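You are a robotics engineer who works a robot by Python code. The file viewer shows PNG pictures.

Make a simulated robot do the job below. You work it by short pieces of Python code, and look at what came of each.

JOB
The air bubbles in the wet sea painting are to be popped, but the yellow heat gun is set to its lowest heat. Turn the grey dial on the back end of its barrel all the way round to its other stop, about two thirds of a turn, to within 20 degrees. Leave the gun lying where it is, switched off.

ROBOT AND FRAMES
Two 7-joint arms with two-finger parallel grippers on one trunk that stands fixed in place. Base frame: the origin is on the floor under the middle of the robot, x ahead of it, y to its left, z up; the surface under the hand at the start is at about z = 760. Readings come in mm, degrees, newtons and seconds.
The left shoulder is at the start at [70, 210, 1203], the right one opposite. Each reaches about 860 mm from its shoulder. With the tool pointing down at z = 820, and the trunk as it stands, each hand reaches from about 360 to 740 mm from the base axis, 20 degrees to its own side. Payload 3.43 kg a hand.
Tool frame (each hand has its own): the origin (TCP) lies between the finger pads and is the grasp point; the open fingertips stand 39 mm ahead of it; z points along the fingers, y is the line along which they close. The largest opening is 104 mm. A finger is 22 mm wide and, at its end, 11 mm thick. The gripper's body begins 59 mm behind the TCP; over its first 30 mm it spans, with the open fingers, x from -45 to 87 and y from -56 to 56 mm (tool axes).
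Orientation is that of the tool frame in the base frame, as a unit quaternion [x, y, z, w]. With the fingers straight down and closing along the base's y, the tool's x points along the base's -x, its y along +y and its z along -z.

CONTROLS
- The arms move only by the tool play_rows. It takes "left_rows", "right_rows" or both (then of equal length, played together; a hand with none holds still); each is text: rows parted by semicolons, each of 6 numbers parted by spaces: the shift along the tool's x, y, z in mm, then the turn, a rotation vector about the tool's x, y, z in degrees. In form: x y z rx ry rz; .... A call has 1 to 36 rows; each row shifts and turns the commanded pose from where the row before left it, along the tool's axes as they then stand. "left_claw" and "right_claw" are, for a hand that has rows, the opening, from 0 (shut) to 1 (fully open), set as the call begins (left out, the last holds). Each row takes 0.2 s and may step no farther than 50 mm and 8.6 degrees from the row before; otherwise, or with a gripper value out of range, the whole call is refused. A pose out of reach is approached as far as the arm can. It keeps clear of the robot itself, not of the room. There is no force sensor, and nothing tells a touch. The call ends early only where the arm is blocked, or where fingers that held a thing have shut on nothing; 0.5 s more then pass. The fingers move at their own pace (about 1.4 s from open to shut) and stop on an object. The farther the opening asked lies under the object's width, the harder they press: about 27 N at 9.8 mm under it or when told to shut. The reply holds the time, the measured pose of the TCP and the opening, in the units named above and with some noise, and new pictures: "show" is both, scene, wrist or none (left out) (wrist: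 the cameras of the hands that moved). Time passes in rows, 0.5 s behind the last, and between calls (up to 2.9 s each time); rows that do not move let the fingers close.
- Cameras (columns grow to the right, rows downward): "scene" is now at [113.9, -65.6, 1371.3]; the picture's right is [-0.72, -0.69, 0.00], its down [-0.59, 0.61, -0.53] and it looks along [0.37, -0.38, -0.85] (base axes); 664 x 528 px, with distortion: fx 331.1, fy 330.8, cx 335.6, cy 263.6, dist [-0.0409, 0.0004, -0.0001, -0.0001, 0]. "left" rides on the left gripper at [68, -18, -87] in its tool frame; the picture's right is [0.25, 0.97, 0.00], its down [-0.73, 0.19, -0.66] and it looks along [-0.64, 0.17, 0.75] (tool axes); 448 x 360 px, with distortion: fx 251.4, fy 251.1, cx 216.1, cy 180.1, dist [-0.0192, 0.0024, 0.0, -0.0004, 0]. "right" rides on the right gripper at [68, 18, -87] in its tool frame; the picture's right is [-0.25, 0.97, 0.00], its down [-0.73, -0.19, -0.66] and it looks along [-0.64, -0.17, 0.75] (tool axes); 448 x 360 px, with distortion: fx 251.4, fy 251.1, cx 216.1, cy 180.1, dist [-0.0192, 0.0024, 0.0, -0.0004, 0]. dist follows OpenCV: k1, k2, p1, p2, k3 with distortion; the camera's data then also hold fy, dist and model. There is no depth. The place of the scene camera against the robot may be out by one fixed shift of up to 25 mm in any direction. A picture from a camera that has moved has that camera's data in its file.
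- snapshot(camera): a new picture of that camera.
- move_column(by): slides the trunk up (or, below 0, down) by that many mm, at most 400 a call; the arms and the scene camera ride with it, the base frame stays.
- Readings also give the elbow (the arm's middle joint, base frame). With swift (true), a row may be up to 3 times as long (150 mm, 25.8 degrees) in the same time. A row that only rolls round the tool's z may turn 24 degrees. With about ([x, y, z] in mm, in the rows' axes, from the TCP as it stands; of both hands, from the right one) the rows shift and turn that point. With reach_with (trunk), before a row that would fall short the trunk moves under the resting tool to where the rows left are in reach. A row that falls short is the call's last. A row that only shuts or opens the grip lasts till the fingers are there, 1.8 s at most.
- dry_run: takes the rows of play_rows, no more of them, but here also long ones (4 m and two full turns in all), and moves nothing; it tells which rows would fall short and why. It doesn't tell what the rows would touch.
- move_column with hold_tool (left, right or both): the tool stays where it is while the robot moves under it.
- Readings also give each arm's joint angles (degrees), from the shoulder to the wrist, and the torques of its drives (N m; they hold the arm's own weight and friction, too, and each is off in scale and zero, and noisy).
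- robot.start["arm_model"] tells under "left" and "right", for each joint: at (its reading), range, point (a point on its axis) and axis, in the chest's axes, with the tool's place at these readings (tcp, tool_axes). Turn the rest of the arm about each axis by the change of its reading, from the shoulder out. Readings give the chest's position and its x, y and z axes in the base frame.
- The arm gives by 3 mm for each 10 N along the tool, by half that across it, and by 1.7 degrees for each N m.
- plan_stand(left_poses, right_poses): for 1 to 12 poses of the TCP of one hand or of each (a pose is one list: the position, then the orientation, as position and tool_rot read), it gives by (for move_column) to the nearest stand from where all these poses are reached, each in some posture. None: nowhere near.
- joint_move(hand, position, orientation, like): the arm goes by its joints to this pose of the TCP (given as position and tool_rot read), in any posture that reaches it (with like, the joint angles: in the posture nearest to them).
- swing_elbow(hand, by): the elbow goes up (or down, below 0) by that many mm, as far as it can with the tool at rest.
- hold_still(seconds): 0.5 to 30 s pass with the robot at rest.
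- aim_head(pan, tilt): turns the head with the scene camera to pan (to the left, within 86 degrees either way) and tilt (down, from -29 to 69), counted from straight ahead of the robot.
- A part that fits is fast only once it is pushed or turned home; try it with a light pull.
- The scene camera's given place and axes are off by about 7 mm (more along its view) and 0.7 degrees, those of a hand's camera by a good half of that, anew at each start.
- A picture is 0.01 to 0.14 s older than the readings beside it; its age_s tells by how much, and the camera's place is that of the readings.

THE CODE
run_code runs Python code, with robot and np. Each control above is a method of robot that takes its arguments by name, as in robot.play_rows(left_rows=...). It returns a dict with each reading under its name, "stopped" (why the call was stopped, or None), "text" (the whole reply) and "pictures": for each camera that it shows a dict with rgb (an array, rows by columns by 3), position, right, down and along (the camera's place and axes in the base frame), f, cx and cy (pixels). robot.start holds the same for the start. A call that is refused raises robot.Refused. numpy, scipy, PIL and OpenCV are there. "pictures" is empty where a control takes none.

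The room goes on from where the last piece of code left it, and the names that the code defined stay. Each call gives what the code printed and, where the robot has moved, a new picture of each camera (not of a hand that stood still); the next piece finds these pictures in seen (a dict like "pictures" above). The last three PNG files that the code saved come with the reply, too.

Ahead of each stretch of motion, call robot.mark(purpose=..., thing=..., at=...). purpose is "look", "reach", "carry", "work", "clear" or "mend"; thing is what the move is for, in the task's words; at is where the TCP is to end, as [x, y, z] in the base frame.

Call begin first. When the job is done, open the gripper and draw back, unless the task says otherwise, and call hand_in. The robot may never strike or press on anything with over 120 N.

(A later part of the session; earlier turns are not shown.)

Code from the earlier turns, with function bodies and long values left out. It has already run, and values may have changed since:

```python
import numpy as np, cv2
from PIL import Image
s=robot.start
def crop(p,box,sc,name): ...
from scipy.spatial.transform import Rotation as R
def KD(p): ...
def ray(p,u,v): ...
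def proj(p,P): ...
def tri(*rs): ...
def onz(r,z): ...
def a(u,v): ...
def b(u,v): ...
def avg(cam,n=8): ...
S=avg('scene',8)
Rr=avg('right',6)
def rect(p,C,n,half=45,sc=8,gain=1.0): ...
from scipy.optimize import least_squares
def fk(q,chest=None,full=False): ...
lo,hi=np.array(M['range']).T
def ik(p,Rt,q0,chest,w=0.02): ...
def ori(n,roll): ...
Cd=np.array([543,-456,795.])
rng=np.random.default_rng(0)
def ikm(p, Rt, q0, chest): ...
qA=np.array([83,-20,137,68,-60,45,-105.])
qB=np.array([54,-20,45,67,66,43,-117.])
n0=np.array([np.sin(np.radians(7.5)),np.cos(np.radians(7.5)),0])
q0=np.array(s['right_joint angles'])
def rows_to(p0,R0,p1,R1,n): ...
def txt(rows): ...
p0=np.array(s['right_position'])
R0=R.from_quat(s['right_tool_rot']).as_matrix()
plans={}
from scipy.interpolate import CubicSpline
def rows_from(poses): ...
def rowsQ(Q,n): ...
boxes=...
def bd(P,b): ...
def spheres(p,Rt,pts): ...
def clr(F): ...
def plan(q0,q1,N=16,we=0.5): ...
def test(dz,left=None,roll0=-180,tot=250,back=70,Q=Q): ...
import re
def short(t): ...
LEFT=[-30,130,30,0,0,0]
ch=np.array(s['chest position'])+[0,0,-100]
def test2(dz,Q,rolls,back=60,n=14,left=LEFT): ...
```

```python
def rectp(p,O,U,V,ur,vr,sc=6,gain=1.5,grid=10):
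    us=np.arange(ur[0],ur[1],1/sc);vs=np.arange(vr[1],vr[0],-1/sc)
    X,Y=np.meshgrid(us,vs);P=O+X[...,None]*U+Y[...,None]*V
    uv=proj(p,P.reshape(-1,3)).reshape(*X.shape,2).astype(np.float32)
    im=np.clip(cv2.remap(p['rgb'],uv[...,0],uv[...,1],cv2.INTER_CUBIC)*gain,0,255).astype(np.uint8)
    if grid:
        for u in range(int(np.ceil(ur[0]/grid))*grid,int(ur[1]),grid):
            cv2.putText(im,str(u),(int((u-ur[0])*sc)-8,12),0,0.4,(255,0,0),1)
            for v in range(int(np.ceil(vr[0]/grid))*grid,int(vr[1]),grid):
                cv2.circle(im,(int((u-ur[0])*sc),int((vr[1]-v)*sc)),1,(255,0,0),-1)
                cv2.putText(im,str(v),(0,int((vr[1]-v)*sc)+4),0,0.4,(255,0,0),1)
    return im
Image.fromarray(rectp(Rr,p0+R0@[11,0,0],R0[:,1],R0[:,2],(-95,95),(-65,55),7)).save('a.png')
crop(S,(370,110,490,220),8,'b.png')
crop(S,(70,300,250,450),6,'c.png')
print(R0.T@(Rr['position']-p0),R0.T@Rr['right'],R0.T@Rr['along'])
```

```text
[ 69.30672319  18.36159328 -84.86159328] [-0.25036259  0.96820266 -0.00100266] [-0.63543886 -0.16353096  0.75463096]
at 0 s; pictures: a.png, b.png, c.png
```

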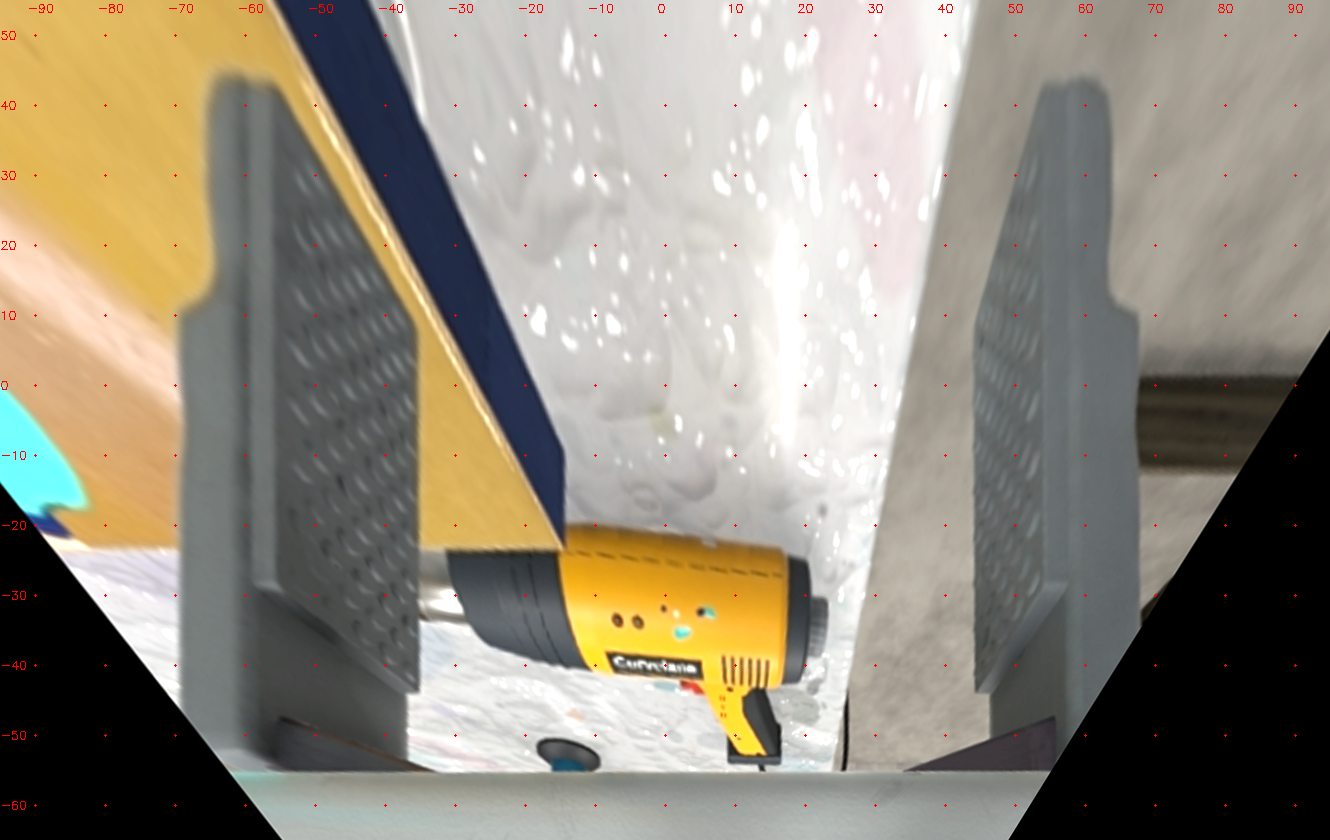

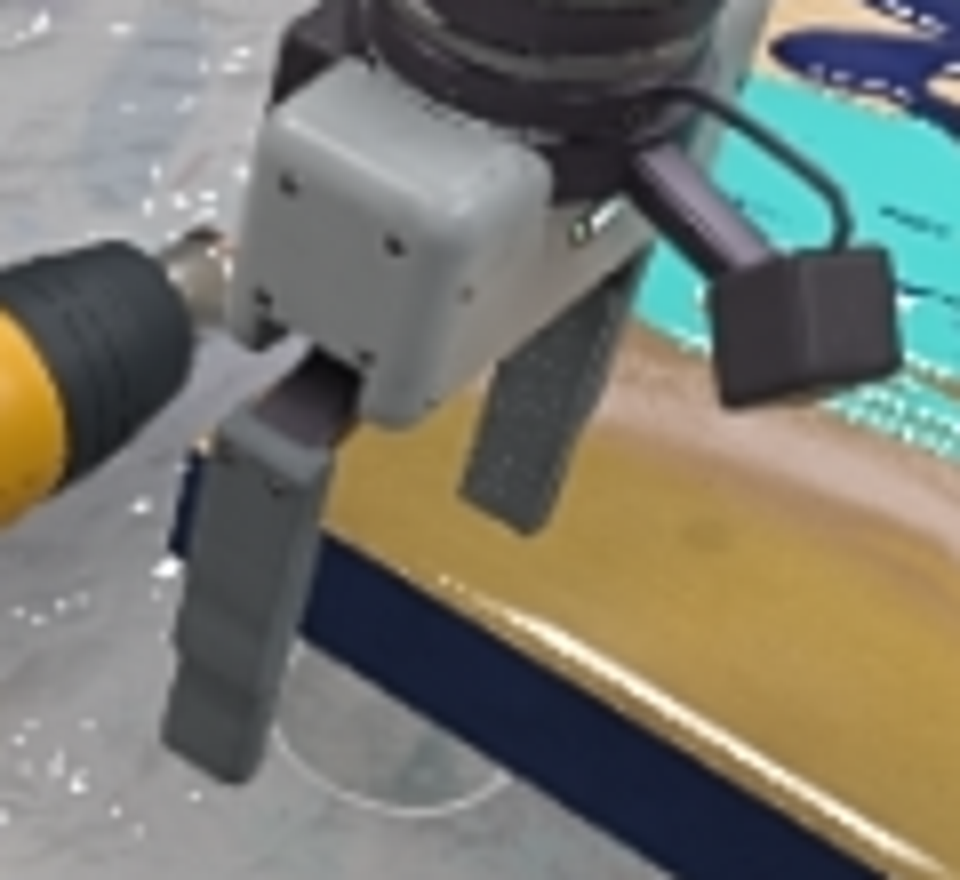

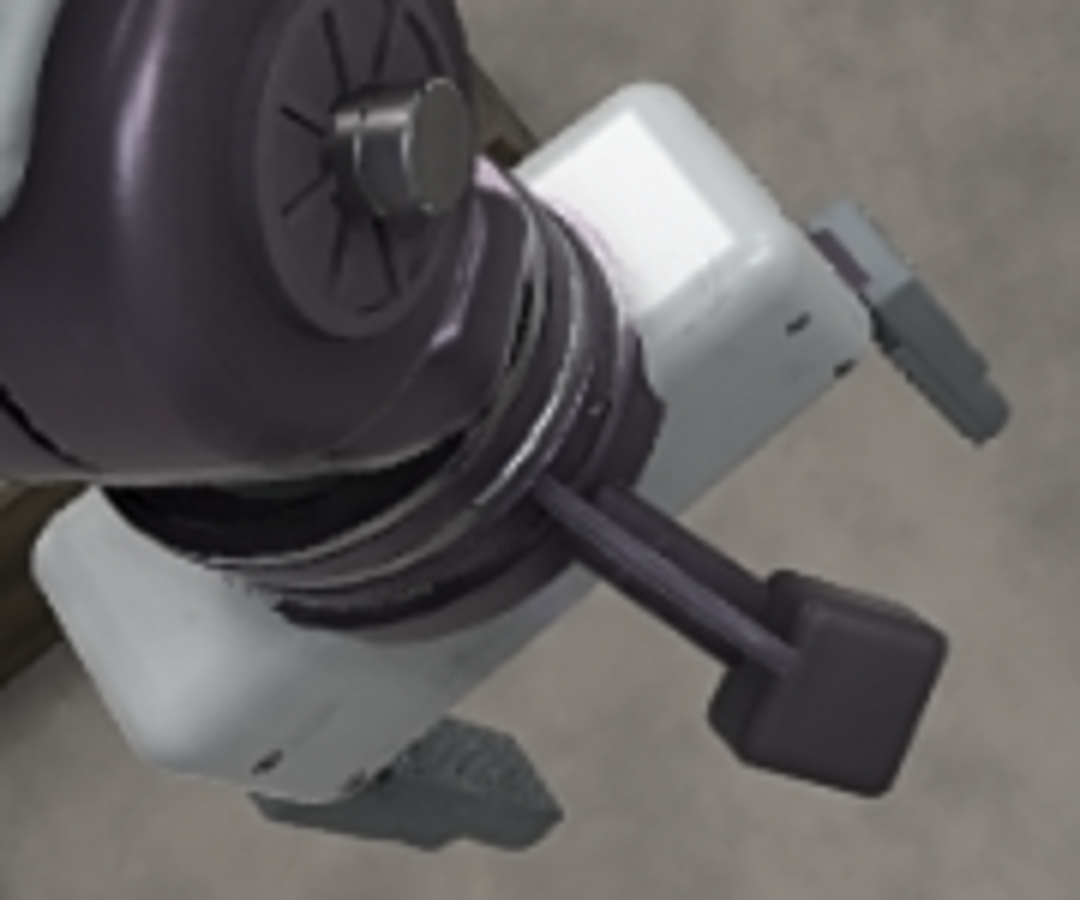

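```python
def posesQ(Q,n,extra=0,t0=0.0):
    cs=CubicSpline(np.linspace(0,1,len(Q)),Q);off=p0-fk(Q[0])[0]
    ts=np.linspace(0,1,241);P=[]
    for t in ts:
        p,Rt=fk(cs(t));w=np.clip((t-t0)/(1-t0),0,1)
        P.append((p+off*(1-t),(R.from_matrix(Rt)*R.from_euler('z',extra*w,degrees=True)).as_matrix()))
    d=[max(np.linalg.norm(r[3:])/8,np.linalg.norm(r[:3])/30) for r in rows_from(P)]
    c=np.r_[0,np.cumsum(d)];out=[(p0,R0)]
    for x in np.linspace(0,c[-1],n+1)[1:]:
        t=np.interp(x,c,ts);p,Rt=fk(cs(t));w=np.clip((t-t0)/(1-t0),0,1)
        out.append((p+off*(1-t),(R.from_matrix(Rt)*R.from_euler('z',extra*w,degrees=True)).as_matrix()))
    return out
def dry(P,tail):
    rw=rows_from(P)+tail
    return short(robot.dry_run(right_rows=txt(rw),left_rows=txt([np.array(LEFT)/10]*10+[[0]*6]*(len(rw)-10)))['text'])
tail=[[0,0,37,0,0,0],[0,0,0,0,0,130],[0,0,0,0,0,130],[0,0,-45,0,0,0]]
ch=np.array(s['chest position'])+[0,0,-95]
cands={}
for nm,qq,roll,ex,we in [('A',qA,-200,-130,0.15),('A',qA,-200,-130,0.3),('B',qB,-330,0,0.05),('B',qB,-330,0,0.3),('B',qB,-330,0,0.6)]:
    q1,e=ikm(Cd+65*n0,ori(n0,roll),qq,ch)
    Q,c=plan(q0,q1,we=we)
    for t0 in ([0,0.5] if ex else [0]):
        P=posesQ(Q,30,ex,t0);rw=rows_from(P);cands[(nm,we,t0)]=(Q,ex,t0)
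        print(nm,we,t0,round(c),'rot',round(sum(np.linalg.norm(r[3:]) for r in rw)),'len',round(sum(np.linalg.norm(r[:3]) for r in rw)),dry(P,tail),'||',dry(posesQ(Q,12,ex,t0),tail))
```

```text
A 0.15 0 17682 rot 239 len 457 every row is in reach || every row is in reach
A 0.15 0.5 17682 rot 265 len 466 every row is in reach || right (row 16: the arm would meet the robot's body; short by 31.0 mm and 0.0 degrees; another posture of the arm rea
A 0.3 0 20457 rot 277 len 533 right (row 13: joint 1 at its end (1 is at the shoulder); short by 5.0 mm and 5.0 degrees; another posture of the ar || right (row 6: joint 1 at its end (1 is at the shoulder); short by 25.0 mm and 23.0 degrees; another posture of the a
A 0.3 0.5 20457 rot 296 len 531 every row is in reach || right (row 5: joint 1 at its end (1 is at the shoulder); short by 13.0 mm and 16.0 degrees; another posture of the a
B 0.05 0 13647 rot 201 len 351 every row is in reach || every row is in reach
B 0.3 0 17718 rot 177 len 482 right (row 25: joint 6 at its end (1 is at the shoulder); short by 10.0 mm and 5.0 degrees; another posture of the a || right (row 10: joint 6 at its end (1 is at the shoulder); short by 9.0 mm and 5.0 degrees; another posture of the ar
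B 0.6 0 22910 rot 172 len 510 right (row 25: joint 6 at its end (1 is at the shoulder); short by 7.0 mm and 3.0 degrees; another posture of the ar || right (row 10: joint 6 at its end (1 is at the shoulder); short by 6.0 mm and 2.0 degrees; another posture of the ar
at 0 s; pictures: scene
```

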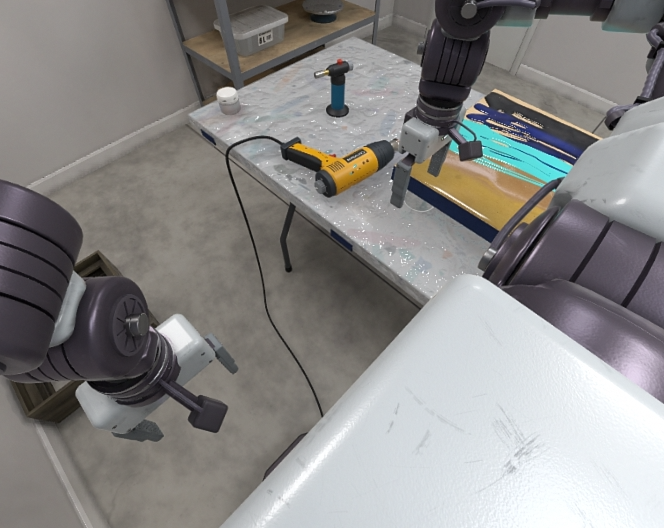

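```python
Q,ex,t0=cands[('B',0.05,0)]
for q in Q:
    F=fk(q,None,True);p,Rt,pts=F
    print(q.round(0),p.round(0),Rt[:,2].round(2),pts[3].round(0),clr(F).min().round(0))
P=posesQ(Q,30)
for i in range(2,31,3):
    p,Rt=P[i];sol=[]
    for t in range(16):
        q,e=ik(p,Rt,rng.uniform(lo,hi),None)
        if e<1:
            F=fk(q,None,True);sol.append((clr(F)[3:].min(),F[2][3],q))
    if sol:
        w=min(sol,key=lambda x:x[0]);print(i,p.round(0),len(sol),round(w[0]),w[1].round(0),w[2].round(0))
for n in [26,28,32]: print(n,dry(posesQ(Q,n),tail),max(np.linalg.norm(r[3:]) for r in rows_from(posesQ(Q,n))))
```

```text
[ -8. 102.   1. 116. -79.   8. 118.] [ 327. -494.  964.] [ 0. -0. -1.] [ 112. -556. 1276.] 51.0
[ -7. 104.   0. 122. -72.   1. 113.] [ 352. -481.  968.] [ 0.14 -0.06 -0.99] [ 112. -553. 1286.] 62.0
[ -8. 105.  -1. 125. -66.  -8. 106.] [ 375. -477.  967.] [ 0.27 -0.12 -0.95] [ 114. -553. 1289.] 64.0
[ -9. 105.  -3. 128. -59. -19.  97.] [ 398. -474.  965.] [ 0.41 -0.17 -0.9 ] [ 115. -553. 1286.] 64.0
[-11. 103.  -5. 129. -52. -31.  87.] [ 421. -473.  962.] [ 0.54 -0.22 -0.81] [ 116. -556. 1274.] 64.0
[-13. 100.  -6. 130. -42. -43.  72.] [ 442. -473.  959.] [ 0.65 -0.27 -0.71] [ 114. -560. 1251.] 66.0
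[-15.  93.  -6. 129. -30. -53.  53.] [ 462. -472.  958.] [ 0.74 -0.32 -0.6 ] [ 104. -564. 1210.] 64.0
[-16.  82.  -5. 128. -14. -61.  24.] [ 478. -471.  958.] [ 0.79 -0.37 -0.49] [  85. -560. 1142.] 65.0
[-14.  67.  -4. 126.   4. -63.  -9.] [ 491. -470.  960.] [ 0.82 -0.4  -0.41] [  65. -535. 1059.] 59.0
[ -1.  14.  11. 123.  29. -52. -85.] [ 506. -461.  952.] [ 0.8  -0.54 -0.26] [  94. -302.  860.] 61.0
[   6.    2.   10.  117.   42.  -36. -110.] [ 518. -456.  949.] [ 0.72 -0.68 -0.16] [ 137. -228.  854.] 65.0
[  13.   -6.   10.  108.   50.  -20. -127.] [ 531. -449.  947.] [ 0.58 -0.81 -0.09] [ 178. -179.  865.] 65.0
[  20.  -11.   11.   97.   57.   -3. -138.] [ 541. -440.  945.] [ 0.41 -0.91 -0.03] [ 219. -147.  885.] 65.0
[  29.  -15.   15.   82.   64.   13. -144.] [ 551. -430.  944.] [ 0.23 -0.97  0.02] [ 263. -125.  915.] 64.0
[  40.  -18.   25.   65.   70.   29. -146.] [ 557. -418.  940.] [ 0.05 -1.    0.06] [ 310. -111.  958.] 62.0
[  52.  -19.   43.   47.   75.   47. -145.] [ 559. -403.  930.] [-0.08 -0.99  0.07] [ 354. -113. 1009.] 55.0
[  61.  -15.   68.   29.   78.   66. -142.] [ 551. -392.  890.] [-0.13 -0.99  0.  ] [ 382. -145. 1041.] 19.0
2 [ 353. -484.  966.] 8 216 [ 225. -425. 1442.] [152.  35. 147. 123.  -7.   7. 122.]
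5 [ 389. -478.  964.] 7 200 [ 111. -563. 1202.] [ 63.  88. -57. 125. -84. -16.  99.]
8 [ 426. -475.  960.] 15 57 [ 193. -300.  881.] [  17.   12.   36.  129.   21. -115.  -94.]
11 [ 464. -473.  957.] 9 -15 [ 103. -485.  980.] [  1.  49.  26. 127. -84. -58.  40.]
14 [ 505. -465.  967.] 10 -29 [  68. -394.  899.] [ -6.  30.  18. 125.  -5. -60. -45.]
17 [ 515. -456.  944.] 9 -57 [ 150. -422.  929.] [ 11.  40. -35. 115.  84. -50. -92.]
20 [ 533. -448.  945.] 4 79 [ 252. -478. 1055.] [  48.   54.  -67.  106.  -52. -115.   51.]
23 [ 547. -436.  944.] 5 158 [ 247. -217.  893.] [  25.    2.  -12.   84.   84.   -9. -132.]
26 [ 557. -420.  941.] 2 188 [ 308. -137.  947.] [  38.  -13.   13.   63.   79.   20. -140.]
29 [ 557. -395.  914.] 3 202 [ 383. -146. 1043.] [  60.  -14.   59.   28.   84.   60. -135.]
26 every row is in reach 8.052007584478048
28 every row is in reach 7.492384503035644
32 every row is in reach 6.583025603537807
at 0 s; pictures: scene
```

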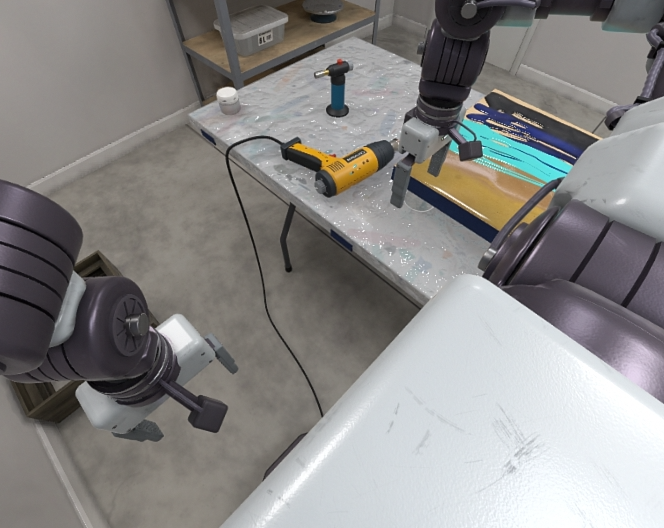

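```python
def bump(P,v):
    n=len(P)-1
    return [(p+np.array(v)*np.sin(np.pi*i/n)**1.5 if i<n else p,Rt) for i,(p,Rt) in enumerate(P)]
for v in [(20,0,50),(30,0,80),(30,40,80),(40,30,110)]:
    P=bump(posesQ(Q,28),v);print(v,dry(P,tail),'||',dry(bump(posesQ(Q,14),v),tail))
    for i in [10,13,16]:
        p,Rt=P[i];sol=[]
        for t in range(14):
            q,e=ik(p,Rt,Q[rng.integers(5,12)]+rng.normal(0,15,7),None)
            if e<1:
                F=fk(q,None,True);sol.append((clr(F)[3:].min(),F[2][3],q))
        if sol:
            w=min(sol,key=lambda x:x[0]);print('   ',i,p.round(0),len(sol),round(w[0]),w[1].round(0))
```

```text
(20, 0, 50) right (row 16: joint 1 at its end (1 is at the shoulder); short by 4.0 mm and 3.0 degrees; another posture of the ar || right (row 8: joint 1 at its end (1 is at the shoulder); short by 4.0 mm and 2.0 degrees; another posture of the arm
    10 [ 477. -475. 1000.] 14 -1 [ 179. -366.  902.]
    13 [ 524. -465. 1016.] 14 8 [ 148. -357.  888.]
    16 [ 536. -457.  993.] 10 73 [ 222. -499. 1062.]
(30, 0, 80) right (row 17: joint 1 at its end (1 is at the shoulder); short by 6.0 mm and 6.0 degrees; another posture of the ar || right (row 9: joint 1 at its end (1 is at the shoulder); short by 13.0 mm and 13.0 degrees; another posture of the a
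    10 [ 485. -475. 1026.] 14 7 [ 200. -361.  908.]
    13 [ 534. -465. 1046.] 14 -51 [ 163. -436.  944.]
    16 [ 545. -457. 1022.] 13 67 [ 223. -496. 1055.]
(30, 40, 80) right (row 14: the arm can't take that pose from this posture; short by 4.0 mm and 5.0 degrees; another posture of t || right (row 7: joint 2, 5 at its end (1 is at the shoulder); short by 5.0 mm and 2.0 degrees; another posture of the 
    10 [ 485. -440. 1026.] 14 -49 [ 174. -414.  931.]
    13 [ 534. -426. 1046.] 14 48 [ 192. -503. 1042.]
    16 [ 545. -418. 1022.] 12 53 [ 226. -485. 1038.]
(40, 30, 110) right (row 15: joint 2, 5 at its end (1 is at the shoulder); short by 18.0 mm and 5.0 degrees; another posture of th || right (row 8: joint 2, 5 at its end (1 is at the shoulder); short by 20.0 mm and 12.0 degrees; another posture of th
    10 [ 494. -449. 1051.] 14 -35 [ 199. -408.  937.]
    13 [ 543. -436. 1075.] 14 14 [ 211. -358.  911.]
    16 [ 555. -428. 1051.] 14 69 [ 225. -495. 1056.]
at 0 s; pictures: scene
```

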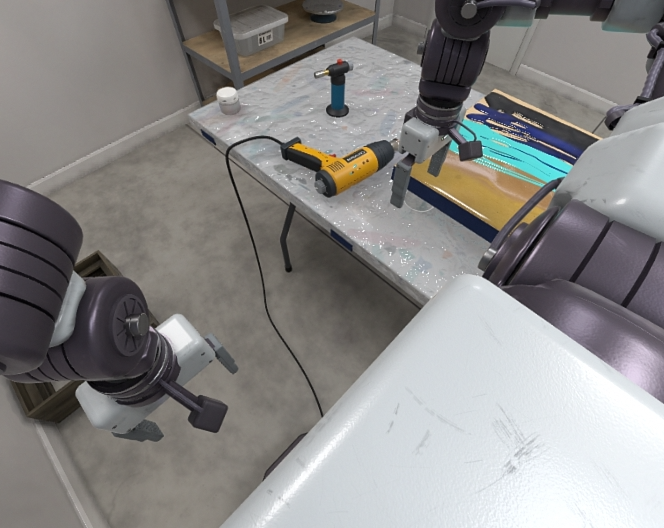

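```python
boxes[-1]=((-400,-1300,0),(185,-430,960))
qE=Q[-1].copy()
def two(qm,n=8): return np.vstack([np.linspace(q0,qm,n+1),np.linspace(qm,qE,n+1)[1:]])
def f(qm):
    QQ=two(qm);F=[fk(q,None,True) for q in QQ];r=[]
    for i in range(len(QQ)-1):
        r.append(np.r_[(QQ[i+1]-QQ[i])*0.4,(F[i+1][0]-F[i][0])*0.8,np.degrees(F[i+1][1][:,2]-F[i][1][:,2])*2,np.degrees(F[i+1][1][:,0]-F[i][1][:,0])*2,2.5*np.maximum(0,45-clr(F[i]))])
    return np.concatenate(r)
r=least_squares(f,[42,25,-39,80,70,-55,-100],bounds=(lo+8,hi-8));qm=r.x;print(qm.round(0),r.cost)
for q in two(qm):
    F=fk(q,None,True);p,Rt,pts=F
    print(q.round(0),p.round(0),Rt[:,2].round(2),Rt[:,0].round(2),pts[3].round(0),clr(F).round(0))
```

```text
[ 58.  34. -37.  51.  51. -59. -57.] 33315.759871144444
[ -8. 102.   1. 116. -79.   8. 118.] [ 327. -494.  964.] [ 0. -0. -1.] [-1.  0. -0.] [ 112. -556. 1276.] [ 51. 100.  84. 188. 250. 239. 251.]
[  1.  94.  -3. 108. -63.  -0.  96.] [ 431. -501.  961.] [ 0.4   0.08 -0.92] [-0.89 -0.2  -0.4 ] [ 101. -564. 1226.] [ 47. 108. 115. 188. 228. 201. 201.]
[  9.  85.  -8. 100. -46.  -9.  74.] [ 524. -529.  984.] [ 0.71  0.04 -0.71] [-0.66 -0.34 -0.67] [ 106. -563. 1175.] [ 86. 109.  89. 192. 203. 159. 150.]
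[ 17.  77. -13.  92. -30. -17.  53.] [ 594. -571. 1016.] [ 0.88 -0.11 -0.46] [-0.45 -0.48 -0.75] [ 126. -553. 1128.] [ 72. 130.  94. 174. 184. 122. 103.]
[ 25.  68. -18.  84. -14. -26.  31.] [ 639. -616. 1043.] [ 0.91 -0.31 -0.26] [-0.4  -0.59 -0.7 ] [ 158. -535. 1088.] [ 42.  93. 110. 161. 168. 100.  63.]
[ 34.  59. -23.  75.   2. -34.   9.] [ 665. -650. 1058.] [ 0.84 -0.53 -0.13] [-0.49 -0.63 -0.6 ] [ 201. -509. 1060.] [ 41.  70.  79. 163. 139. 106.  37.]
[ 42.  51. -28.  67.  18. -42. -13.] [ 679. -664. 1063.] [ 0.7  -0.71 -0.1 ] [-0.66 -0.58 -0.48] [ 249. -476. 1047.] [ 46.  64.  72. 163. 135. 131.  42.]
[ 50.  42. -33.  59.  35. -51. -35.] [ 687. -654. 1066.] [ 0.54 -0.83 -0.14] [-0.82 -0.47 -0.33] [ 298. -436. 1048.] [ 47.  79.  89. 180. 159. 151.  78.]
[ 58.  34. -37.  51.  51. -59. -57.] [ 691. -619. 1073.] [ 0.39 -0.89 -0.23] [-0.92 -0.36 -0.17] [ 345. -390. 1064.] [ 60. 118. 134. 224. 179. 180. 130.]
[ 59.  28. -24.  48.  54. -44. -68.] [ 701. -619. 1098.] [ 0.42 -0.9  -0.13] [-0.9  -0.39 -0.21] [ 360. -362. 1061.] [ 86. 129. 135. 227. 193. 188. 148.]
[ 59.  22. -11.  45.  58. -28. -78.] [ 693. -623. 1103.] [ 0.38 -0.92 -0.06] [-0.91 -0.36 -0.22] [ 372. -334. 1058.] [ 91. 127. 135. 220. 199. 194. 167.]
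[ 59.  15.   2.  43.  61. -12. -89.] [ 672. -622. 1086.] [ 0.28 -0.96 -0.02] [-0.95 -0.27 -0.16] [ 381. -305. 1055.] [ 75. 116. 138. 195. 196. 198. 186.]
[  60.    9.   15.   40.   65.    3. -100.] [ 646. -609. 1051.] [ 0.15 -0.99 -0.01] [-0.99 -0.15 -0.04] [ 387. -275. 1052.] [ 48. 110. 154. 161. 190. 203. 206.]
[  60.    3.   29.   37.   68.   19. -110.] [ 618. -579. 1005.] [ 0.02 -1.   -0.02] [-0.99 -0.03  0.15] [ 391. -244. 1049.] [ 45. 102. 130. 128. 185. 210. 226.]
[  60.   -3.   42.   34.   71.   34. -121.] [ 591. -530.  959.] [-0.08 -1.   -0.03] [-0.92  0.06  0.39] [ 391. -212. 1046.] [ 78.  57. 106. 116. 190. 224. 247.]
[  60.   -9.   55.   31.   75.   50. -132.] [ 569. -466.  919.] [-0.13 -0.99 -0.02] [-0.75  0.09  0.65] [ 388. -179. 1043.] [ 38.  43. 114. 142. 212. 246. 268.]
[  61.  -15.   68.   29.   78.   66. -142.] [ 551. -392.  890.] [-0.13 -0.99  0.  ] [-0.5   0.07  0.87] [ 382. -145. 1041.] [ 19.  88. 159. 201. 252. 278. 291.]
at 0 s; pictures: none, as the robot has not moved
```

```python
def lean(P,ang,k=0.6):
    n=len(P)-1
    return [(p,R.from_euler('x',ang*np.sin(np.pi*min(1,i/n/k))**2,degrees=True).as_matrix()@Rt) for i,(p,Rt) in enumerate(P)]
for ang in [0,10,20]:
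    P0_=lean(posesQ(Q,28),ang);rw=rows_from(P0_);print(ang,sum(np.linalg.norm(r[3:]) for r in rw),max(np.linalg.norm(r[3:]) for r in rw))
    for v in [(0,0,-40),(0,0,-20),(0,0,0),(0,0,20),(0,0,40),(30,0,0),(30,0,-20)]:
        print('   ',v,dry(bump(P0_,v),tail)[:70])
```

```text
0 201.12134104153512 7.492384503035644
    (0, 0, -40) every row is in reach
    (0, 0, -20) every row is in reach
    (0, 0, 0) every row is in reach
    (0, 0, 20) every row is in reach
    (0, 0, 40) every row is in reach
    (30, 0, 0) right (row 15: joint 1 at its end (1 is at the shoulder); short by 12.
    (30, 0, -20) right (row 15: joint 1, 2 at its end (1 is at the shoulder); short by 
10 203.44283855812253 8.66598393014108
    (0, 0, -40) every row is in reach
    (0, 0, -20) every row is in reach
    (0, 0, 0) every row is in reach
    (0, 0, 20) every row is in reach
    (0, 0, 40) right (row 15: the arm can't take that pose from this posture; short b
    (30, 0, 0) every row is in reach
    (30, 0, -20) every row is in reach
20 208.7236857646522 10.327742070106298
    (0, 0, -40) every row is in reach
    (0, 0, -20) every row is in reach
    (0, 0, 0) every row is in reach
    (0, 0, 20) every row is in reach
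    (0, 0, 40) every row is in reach
    (30, 0, 0) every row is in reach
    (30, 0, -20) every row is in reach
at 0 s; pictures: scene
```

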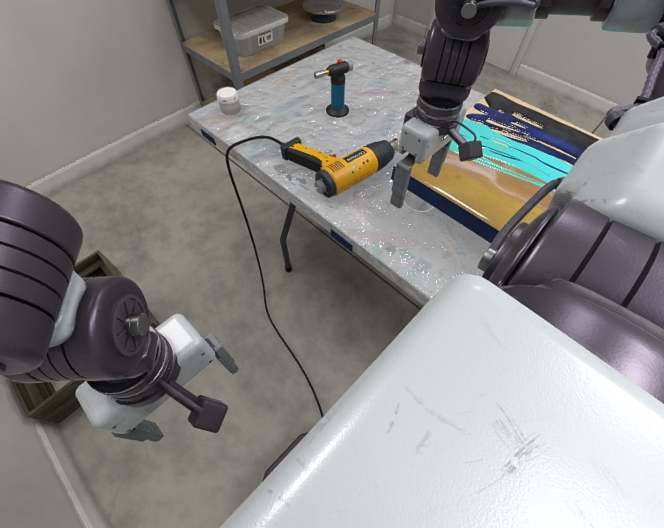

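```python
from scipy.spatial.transform import Slerp
def resample(P,n):
    d=[max(np.linalg.norm(r[3:])/8,np.linalg.norm(r[:3])/22) for r in rows_from(P)];c=np.r_[0,np.cumsum(d)]
    sl=Slerp(c,R.from_matrix([x[1] for x in P]));pp=np.array([x[0] for x in P])
    return [(np.array([np.interp(x,c,pp[:,k]) for k in range(3)]),sl(x).as_matrix()) for x in np.linspace(0,c[-1]-1e-9,n+1)]
P=resample(lean(posesQ(Q,90),20),30);rw=rows_from(P)
chk=dry(P,tail);print(chk,max(np.linalg.norm(r[3:]) for r in rw))
assert chk=='every row is in reach'
robot.mark(purpose='reach',thing='grey dial of the heat gun',at=[float(v) for v in Cd+65*n0])
r=robot.move_column(by=100);print(r['text'])
r=robot.play_rows(right_rows=txt(rw),left_rows=txt([np.array(LEFT)/14]*14+[[0]*6]*16),right_claw=0.47,show='both');print(r['text'])
print(P[-1][0],R.from_matrix(P[-1][1]).as_quat())
```

```text
every row is in reach 7.174704388216633
time: 1.8
left_position: [309.1, -3.0, 1047.7]
left_tool_rot: [0.0, 1.0, 0.002, -0.002]
left_gripper_width: 104.2
left_joint angles: [109.4, 0.2, -105.3, 133.0, -65.8, 4.3, -138.9]
left_joint torques: [15.69, 1.54, 6.1, 0.4, -0.08, 0.17, -0.03]
left_elbow: [408.0, 181.8, 1413.9]
right_position: [329.9, -497.2, 1060.0]
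right_tool_rot: [0.001, 1.0, 0.001, -0.002]
right_gripper_width: 103.7
right_joint angles: [-7.6, 102.6, 1.5, 116.3, -78.8, 8.3, 118.2]
right_joint torques: [8.43, 15.29, 6.21, -1.35, -0.14, -0.14, 0.03]
right_elbow: [109.8, -556.2, 1377.3]
trunk travel left (down, up): [-798.0, 142.0]
chest position: [4.1, -3.1, 1302.7]
chest axes: [[1.0, 0.0, -0.0032], [0.0, 1.0, 0.0026], [0.0032, -0.0026, 1.0]]
head pan, tilt: [-46.1, 58.0]
time: 9.3
left_position: [336.9, 129.8, 1019.2]
left_tool_rot: [0.0, 1.0, 0.001, -0.001]
left_gripper_width: 104.2
left_joint angles: [106.2, 23.3, -114.6, 140.7, -67.2, -4.1, -156.6]
left_joint torques: [15.53, -1.89, 5.41, 0.72, -0.11, 0.2, -0.06]
left_elbow: [396.6, 324.1, 1384.0]
right_position: [552.3, -387.8, 988.6]
right_tool_rot: [-0.312, 0.635, -0.589, -0.39]
right_gripper_width: 48.8
right_joint angles: [59.0, -16.8, 63.8, 32.7, 78.0, 61.4, -143.7]
right_joint torques: [21.58, -1.53, -5.92, 2.48, 0.14, 1.14, -0.04]
right_elbow: [375.6, -132.5, 1135.5]
left joints allow a turn about the tool's z of: [10.0, -330.0]
right joints allow a turn about the tool's z of: [20.0, -40.0]
trunk travel left (down, up): [-798.0, 142.0]
chest position: [6.3, -0.8, 1302.7]
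chest axes: [[1.0, 0.0, -0.0043], [0.0, 1.0, -0.0003], [0.0043, 0.0003, 1.0]]
head pan, tilt: [-46.1, 58.0]
[ 551.49225117 -391.55722445  889.99501835] [-0.31273199  0.63418382 -0.58793702 -0.39286084]
at 9 s; pictures: scene, right, left
```

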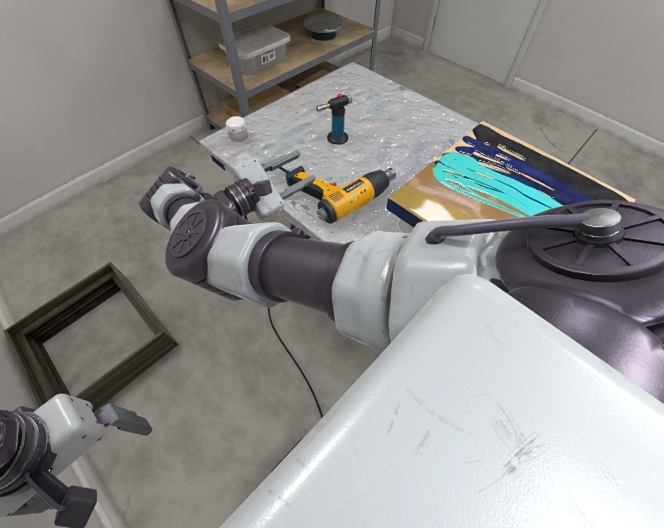

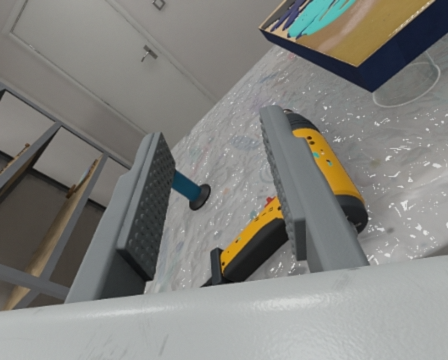

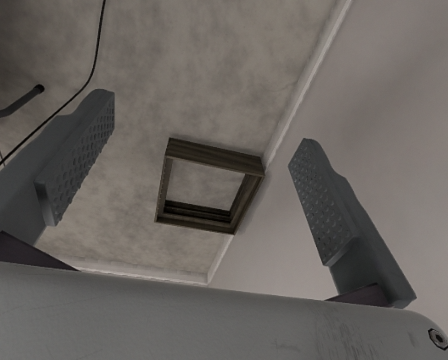

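```python
r1=r
S1=avg('scene',4);R1=avg('right',6)
def pose(r): return np.array(r['right_position']),R.from_quat(r['right_tool_rot']).as_matrix()
p,Rt=pose(r)
for up in [-20,0,20,40,70,100]:
  for fw in [0,40]:
    rw=[np.r_[Rt.T@np.array([0,0,up])+[0,0,fw],0,0,0]]+[[0,0,0,0,0,10]]*27
    print(up,fw,robot.dry_run(right_rows=txt(rw))['text'][:330])
crop(R1,(190,90,400,290),5,'a.png');crop(S1,(240,130,420,250),6,'b.png')
```

```text
-20 0 every row is in reach
-20 40 every row is in reach
0 0 every row is in reach
0 40 every row is in reach
20 0 every row is in reach
20 40 every row is in reach
40 0 every row is in reach
40 40 every row is in reach
70 0 right hand would fall short: row 1, 2, 3, 4, 5, 6, 7, 8, 9, 10, 11, 12, 13, 14, 15, 16, 17, 18, 19, 20, 21, 22, 23, 24, 25, 26, 27, 28 (row 1: the arm would meet the robot's body; short by 35.0 mm and 0.0 degrees; another posture of the arm reaches the last pose; with reach_with the robot looks for a place from which the rows ar
70 40 every row is in reach
100 0 right hand would fall short: row 1, 2, 3, 4, 5, 6, 7, 8, 9, 10, 11, 12, 13, 14, 15, 16, 17, 18, 19, 20, 21, 22, 23, 24, 25, 26, 27, 28 (row 1: the arm would meet the robot's body; short by 58.0 mm and 0.0 degrees; another posture of the arm reaches the last pose; with reach_with the robot looks for a place from which the rows ar
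100 40 every row is in reach
at 9 s; pictures: scene, a.png, b.png
```

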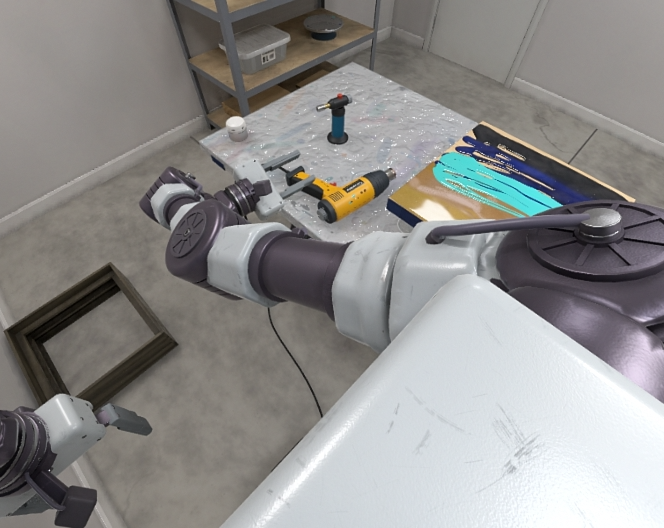

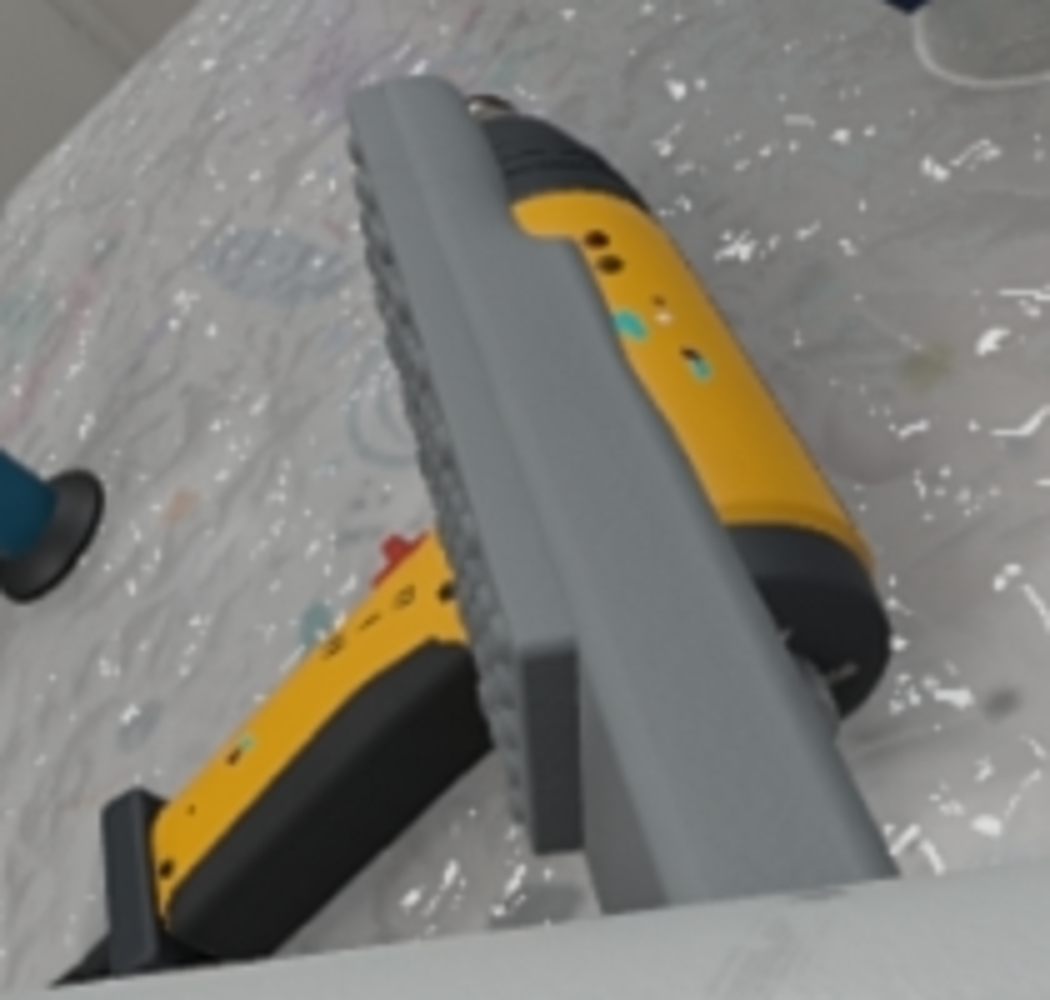

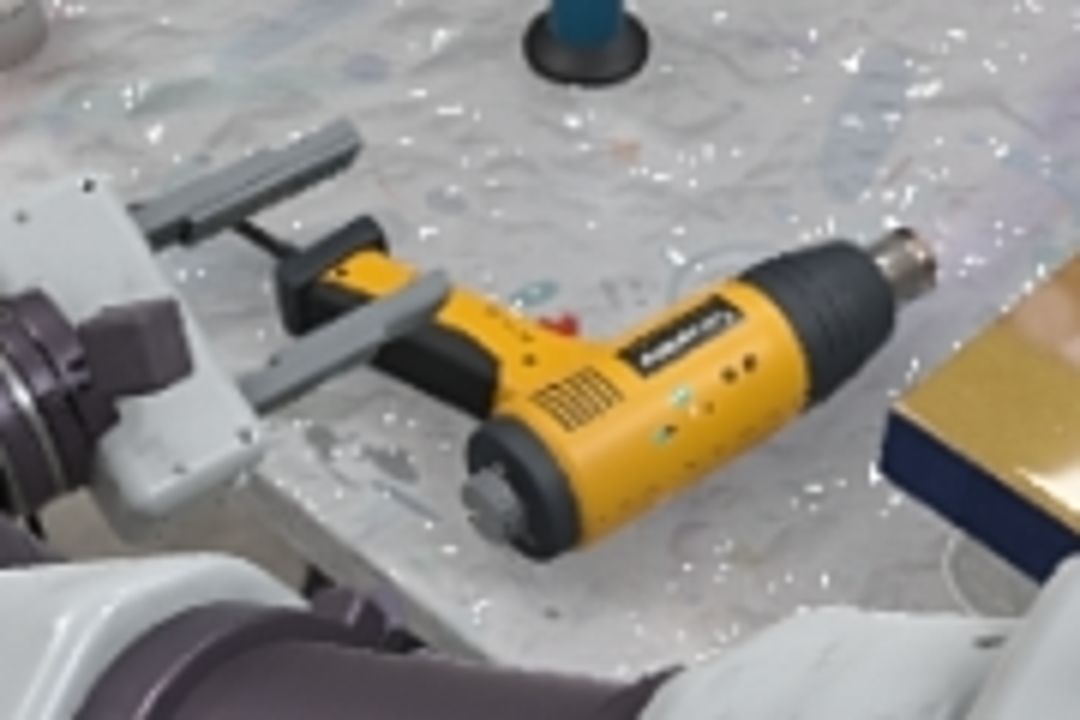

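```python
def cr(p,x0,y0,sc): return lambda u,v: ray(p,x0+(u+.5)/sc-.5,y0+(v+.5)/sc-.5)
c=cr(R1,190,90,5)
for n,pb,pc in [('screw1',(478,318),(597,239)),('screw2',(520,314),(610,264)),('teal',(618,316),(629,325)),('dark',(659,273),(691,356)),('spot',(901,71),(1000,702)),('red',(354,521),(181,505)),('hscrew',(736,410),(447,593)),('h2',(768,521),(234,757)),('h3',(828,554),(166,868))]:
    print(n,tri(b(*pb),c(*pc)))
```

```text
screw1 (array([ 512.6, -588.4,  823.9]), [0.9, 0.9])
screw2 (array([ 514.2, -576.8,  823.6]), [0.9, 0.9])
teal (array([ 520. , -550.4,  825.3]), [1.0, 1.0])
dark (array([ 514. , -537.1,  817.5]), [0.7, 0.7])
spot (array([ 512.1, -461. ,  756.1]), [0.9, 0.9])
red (array([ 711. , -722.2,  753.9]), [2.1, 2.1])
hscrew (array([ 597.3, -531.9,  806.4]), [0.9, 0.9])
h2 (array([ 679.5, -536.1,  798.6]), [1.2, 1.2])
h3 (array([ 712.8, -518.4,  796.1]), [0.9, 0.9])
at 9 s; pictures: none, as the robot has not moved
```

```python
robot.mark(purpose='reach',thing='grey dial of the heat gun',at=[552,-388,802])
r=robot.move_column(by=-187);print(r['text']);r2=r
S2=avg('scene',4);R2=avg('right',8)
crop(R2,(120,20,340,220),5,'a.png');crop(S2,(220,60,420,210),6,'b.png')
```

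```text
time: 12.2
left_position: [336.3, 129.3, 832.2]
left_tool_rot: [0.0, 1.0, 0.001, -0.001]
left_gripper_width: 104.2
left_joint angles: [106.3, 23.3, -115.0, 140.5, -66.9, -4.2, -156.9]
left_joint torques: [15.39, -2.04, 5.2, 0.62, -0.09, 0.03, -0.11]
left_elbow: [398.5, 324.3, 1199.4]
right_position: [551.3, -387.4, 802.2]
right_tool_rot: [-0.312, 0.635, -0.589, -0.39]
right_gripper_width: 48.8
right_joint angles: [59.0, -16.8, 64.0, 32.7, 77.7, 61.7, -143.8]
right_joint torques: [21.77, -1.77, -6.25, 2.58, 0.16, 0.98, -0.05]
right_elbow: [375.9, -133.5, 950.7]
trunk travel left (down, up): [-611.0, 329.0]
chest position: [3.3, 1.0, 1116.2]
chest axes: [[1.0, 0.0, -0.0042], [0.0, 1.0, -0.0002], [0.0042, 0.0002, 1.0]]
head pan, tilt: [-46.1, 58.0]
at 12 s; pictures: scene, right, left, a.png, b.png
```

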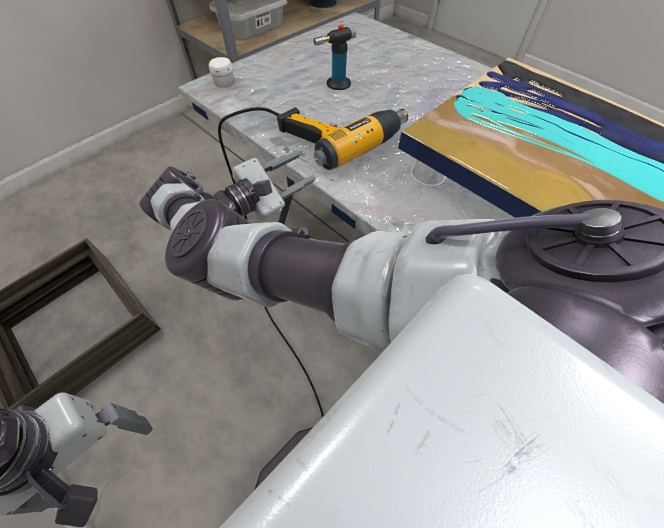

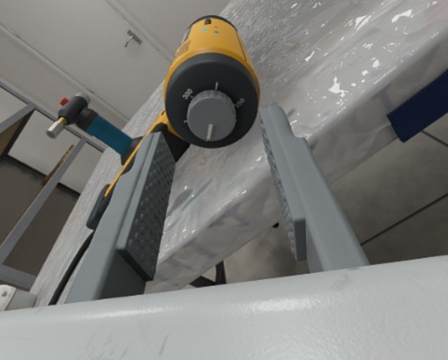

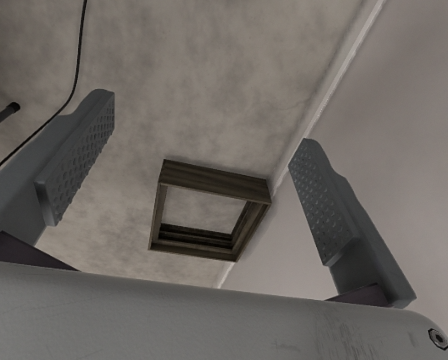

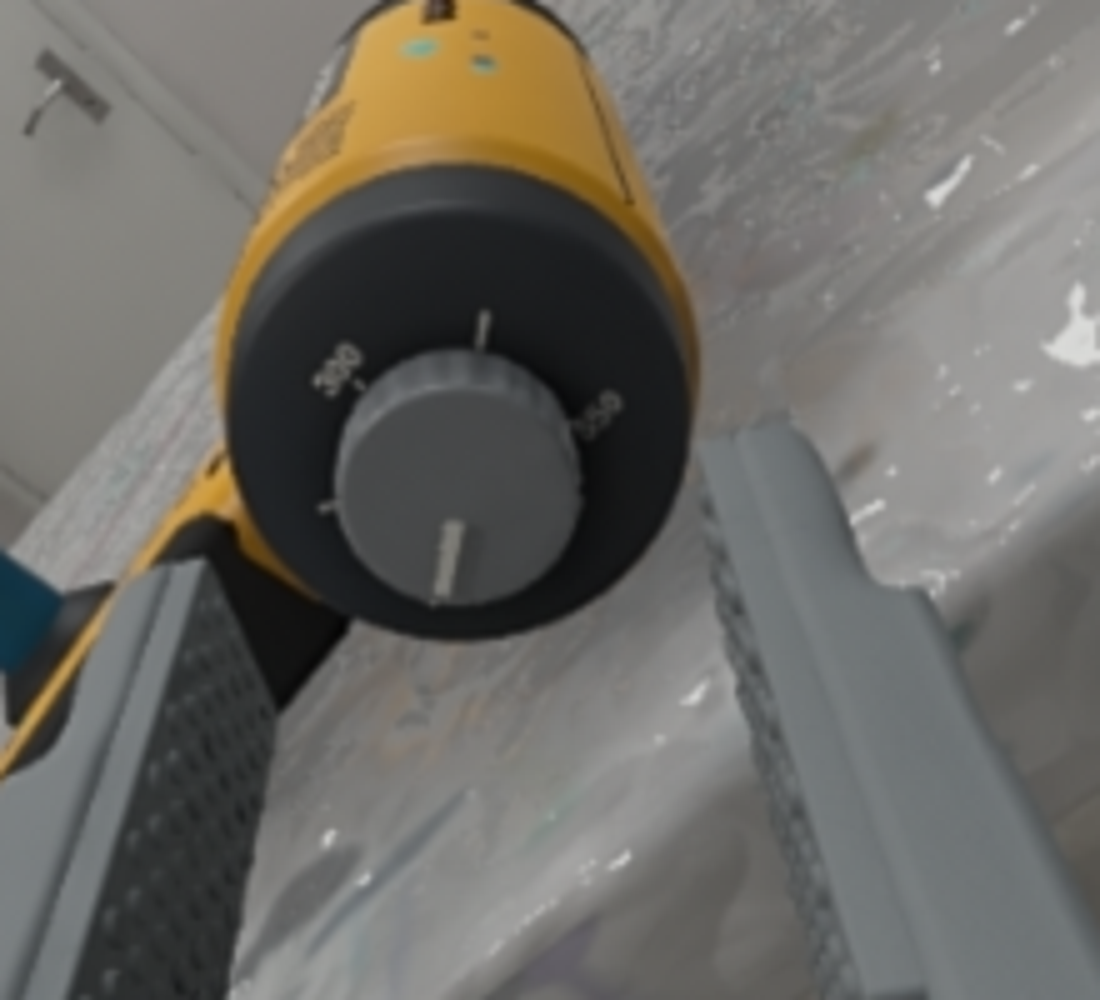

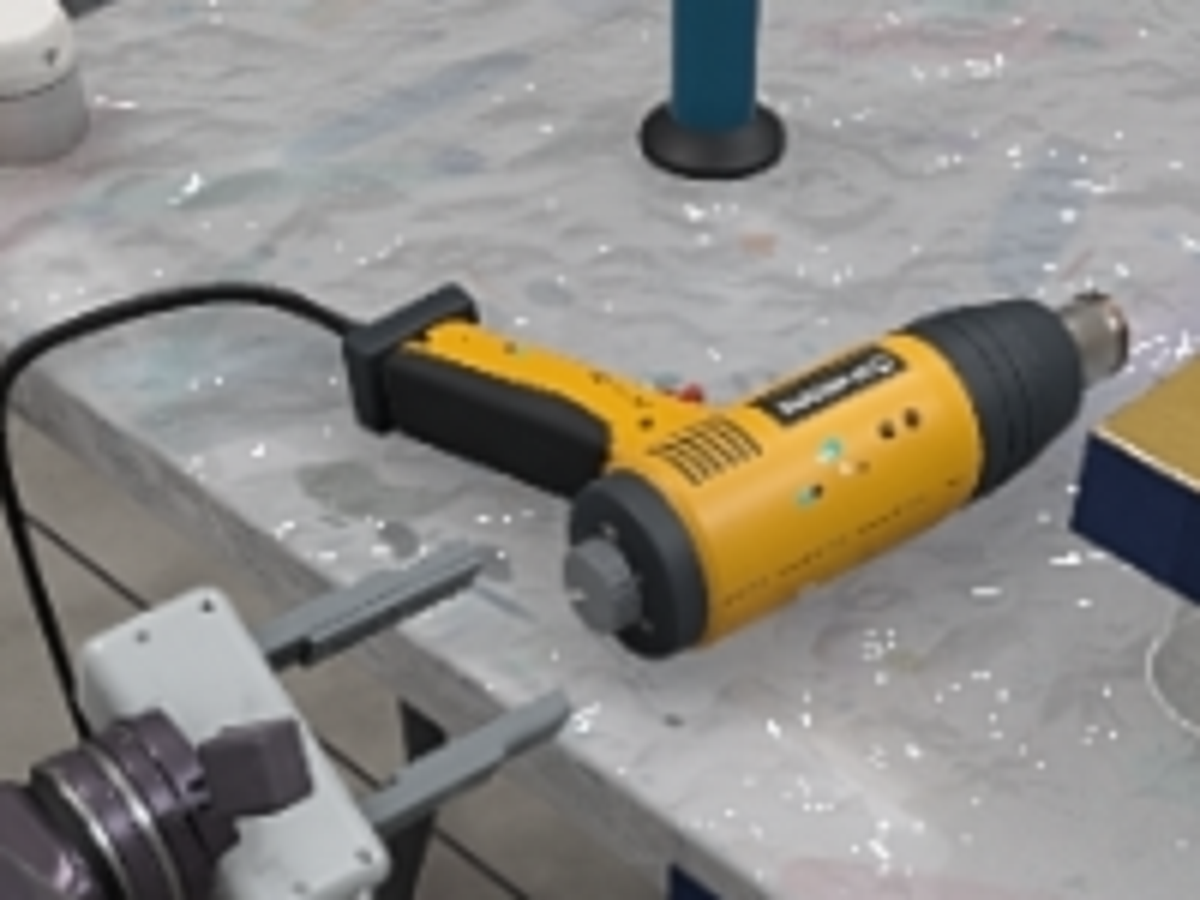

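```python
def cropg(p,box,sc,name,g=0.7):
    im=Image.fromarray((255*(p['rgb']/255.)**g).astype(np.uint8)).crop(box)
    im=im.resize((im.width*sc,im.height*sc),Image.BICUBIC)
    if name: im.save(name)
    return np.array(im)
def st(x,l=20,h=150): return np.clip((x.astype(float)-l)/(h-l)*255,0,255).astype(np.uint8)
Image.fromarray(st(np.hstack([cropg(R2,(100,90,200,290),6,None,1),cropg(R2,(240,90,340,290),6,None,1)]))).save('a.png')
Image.fromarray(st(np.hstack([cropg(Rr,(45,75,145,275),6,None,1),cropg(Rr,(300,75,400,275),6,None,1)]))).save('b.png')
cropg(R2,(155,40,270,155),9,'c.png')
```

```text
at 12 s; pictures: a.png, b.png, c.png
```

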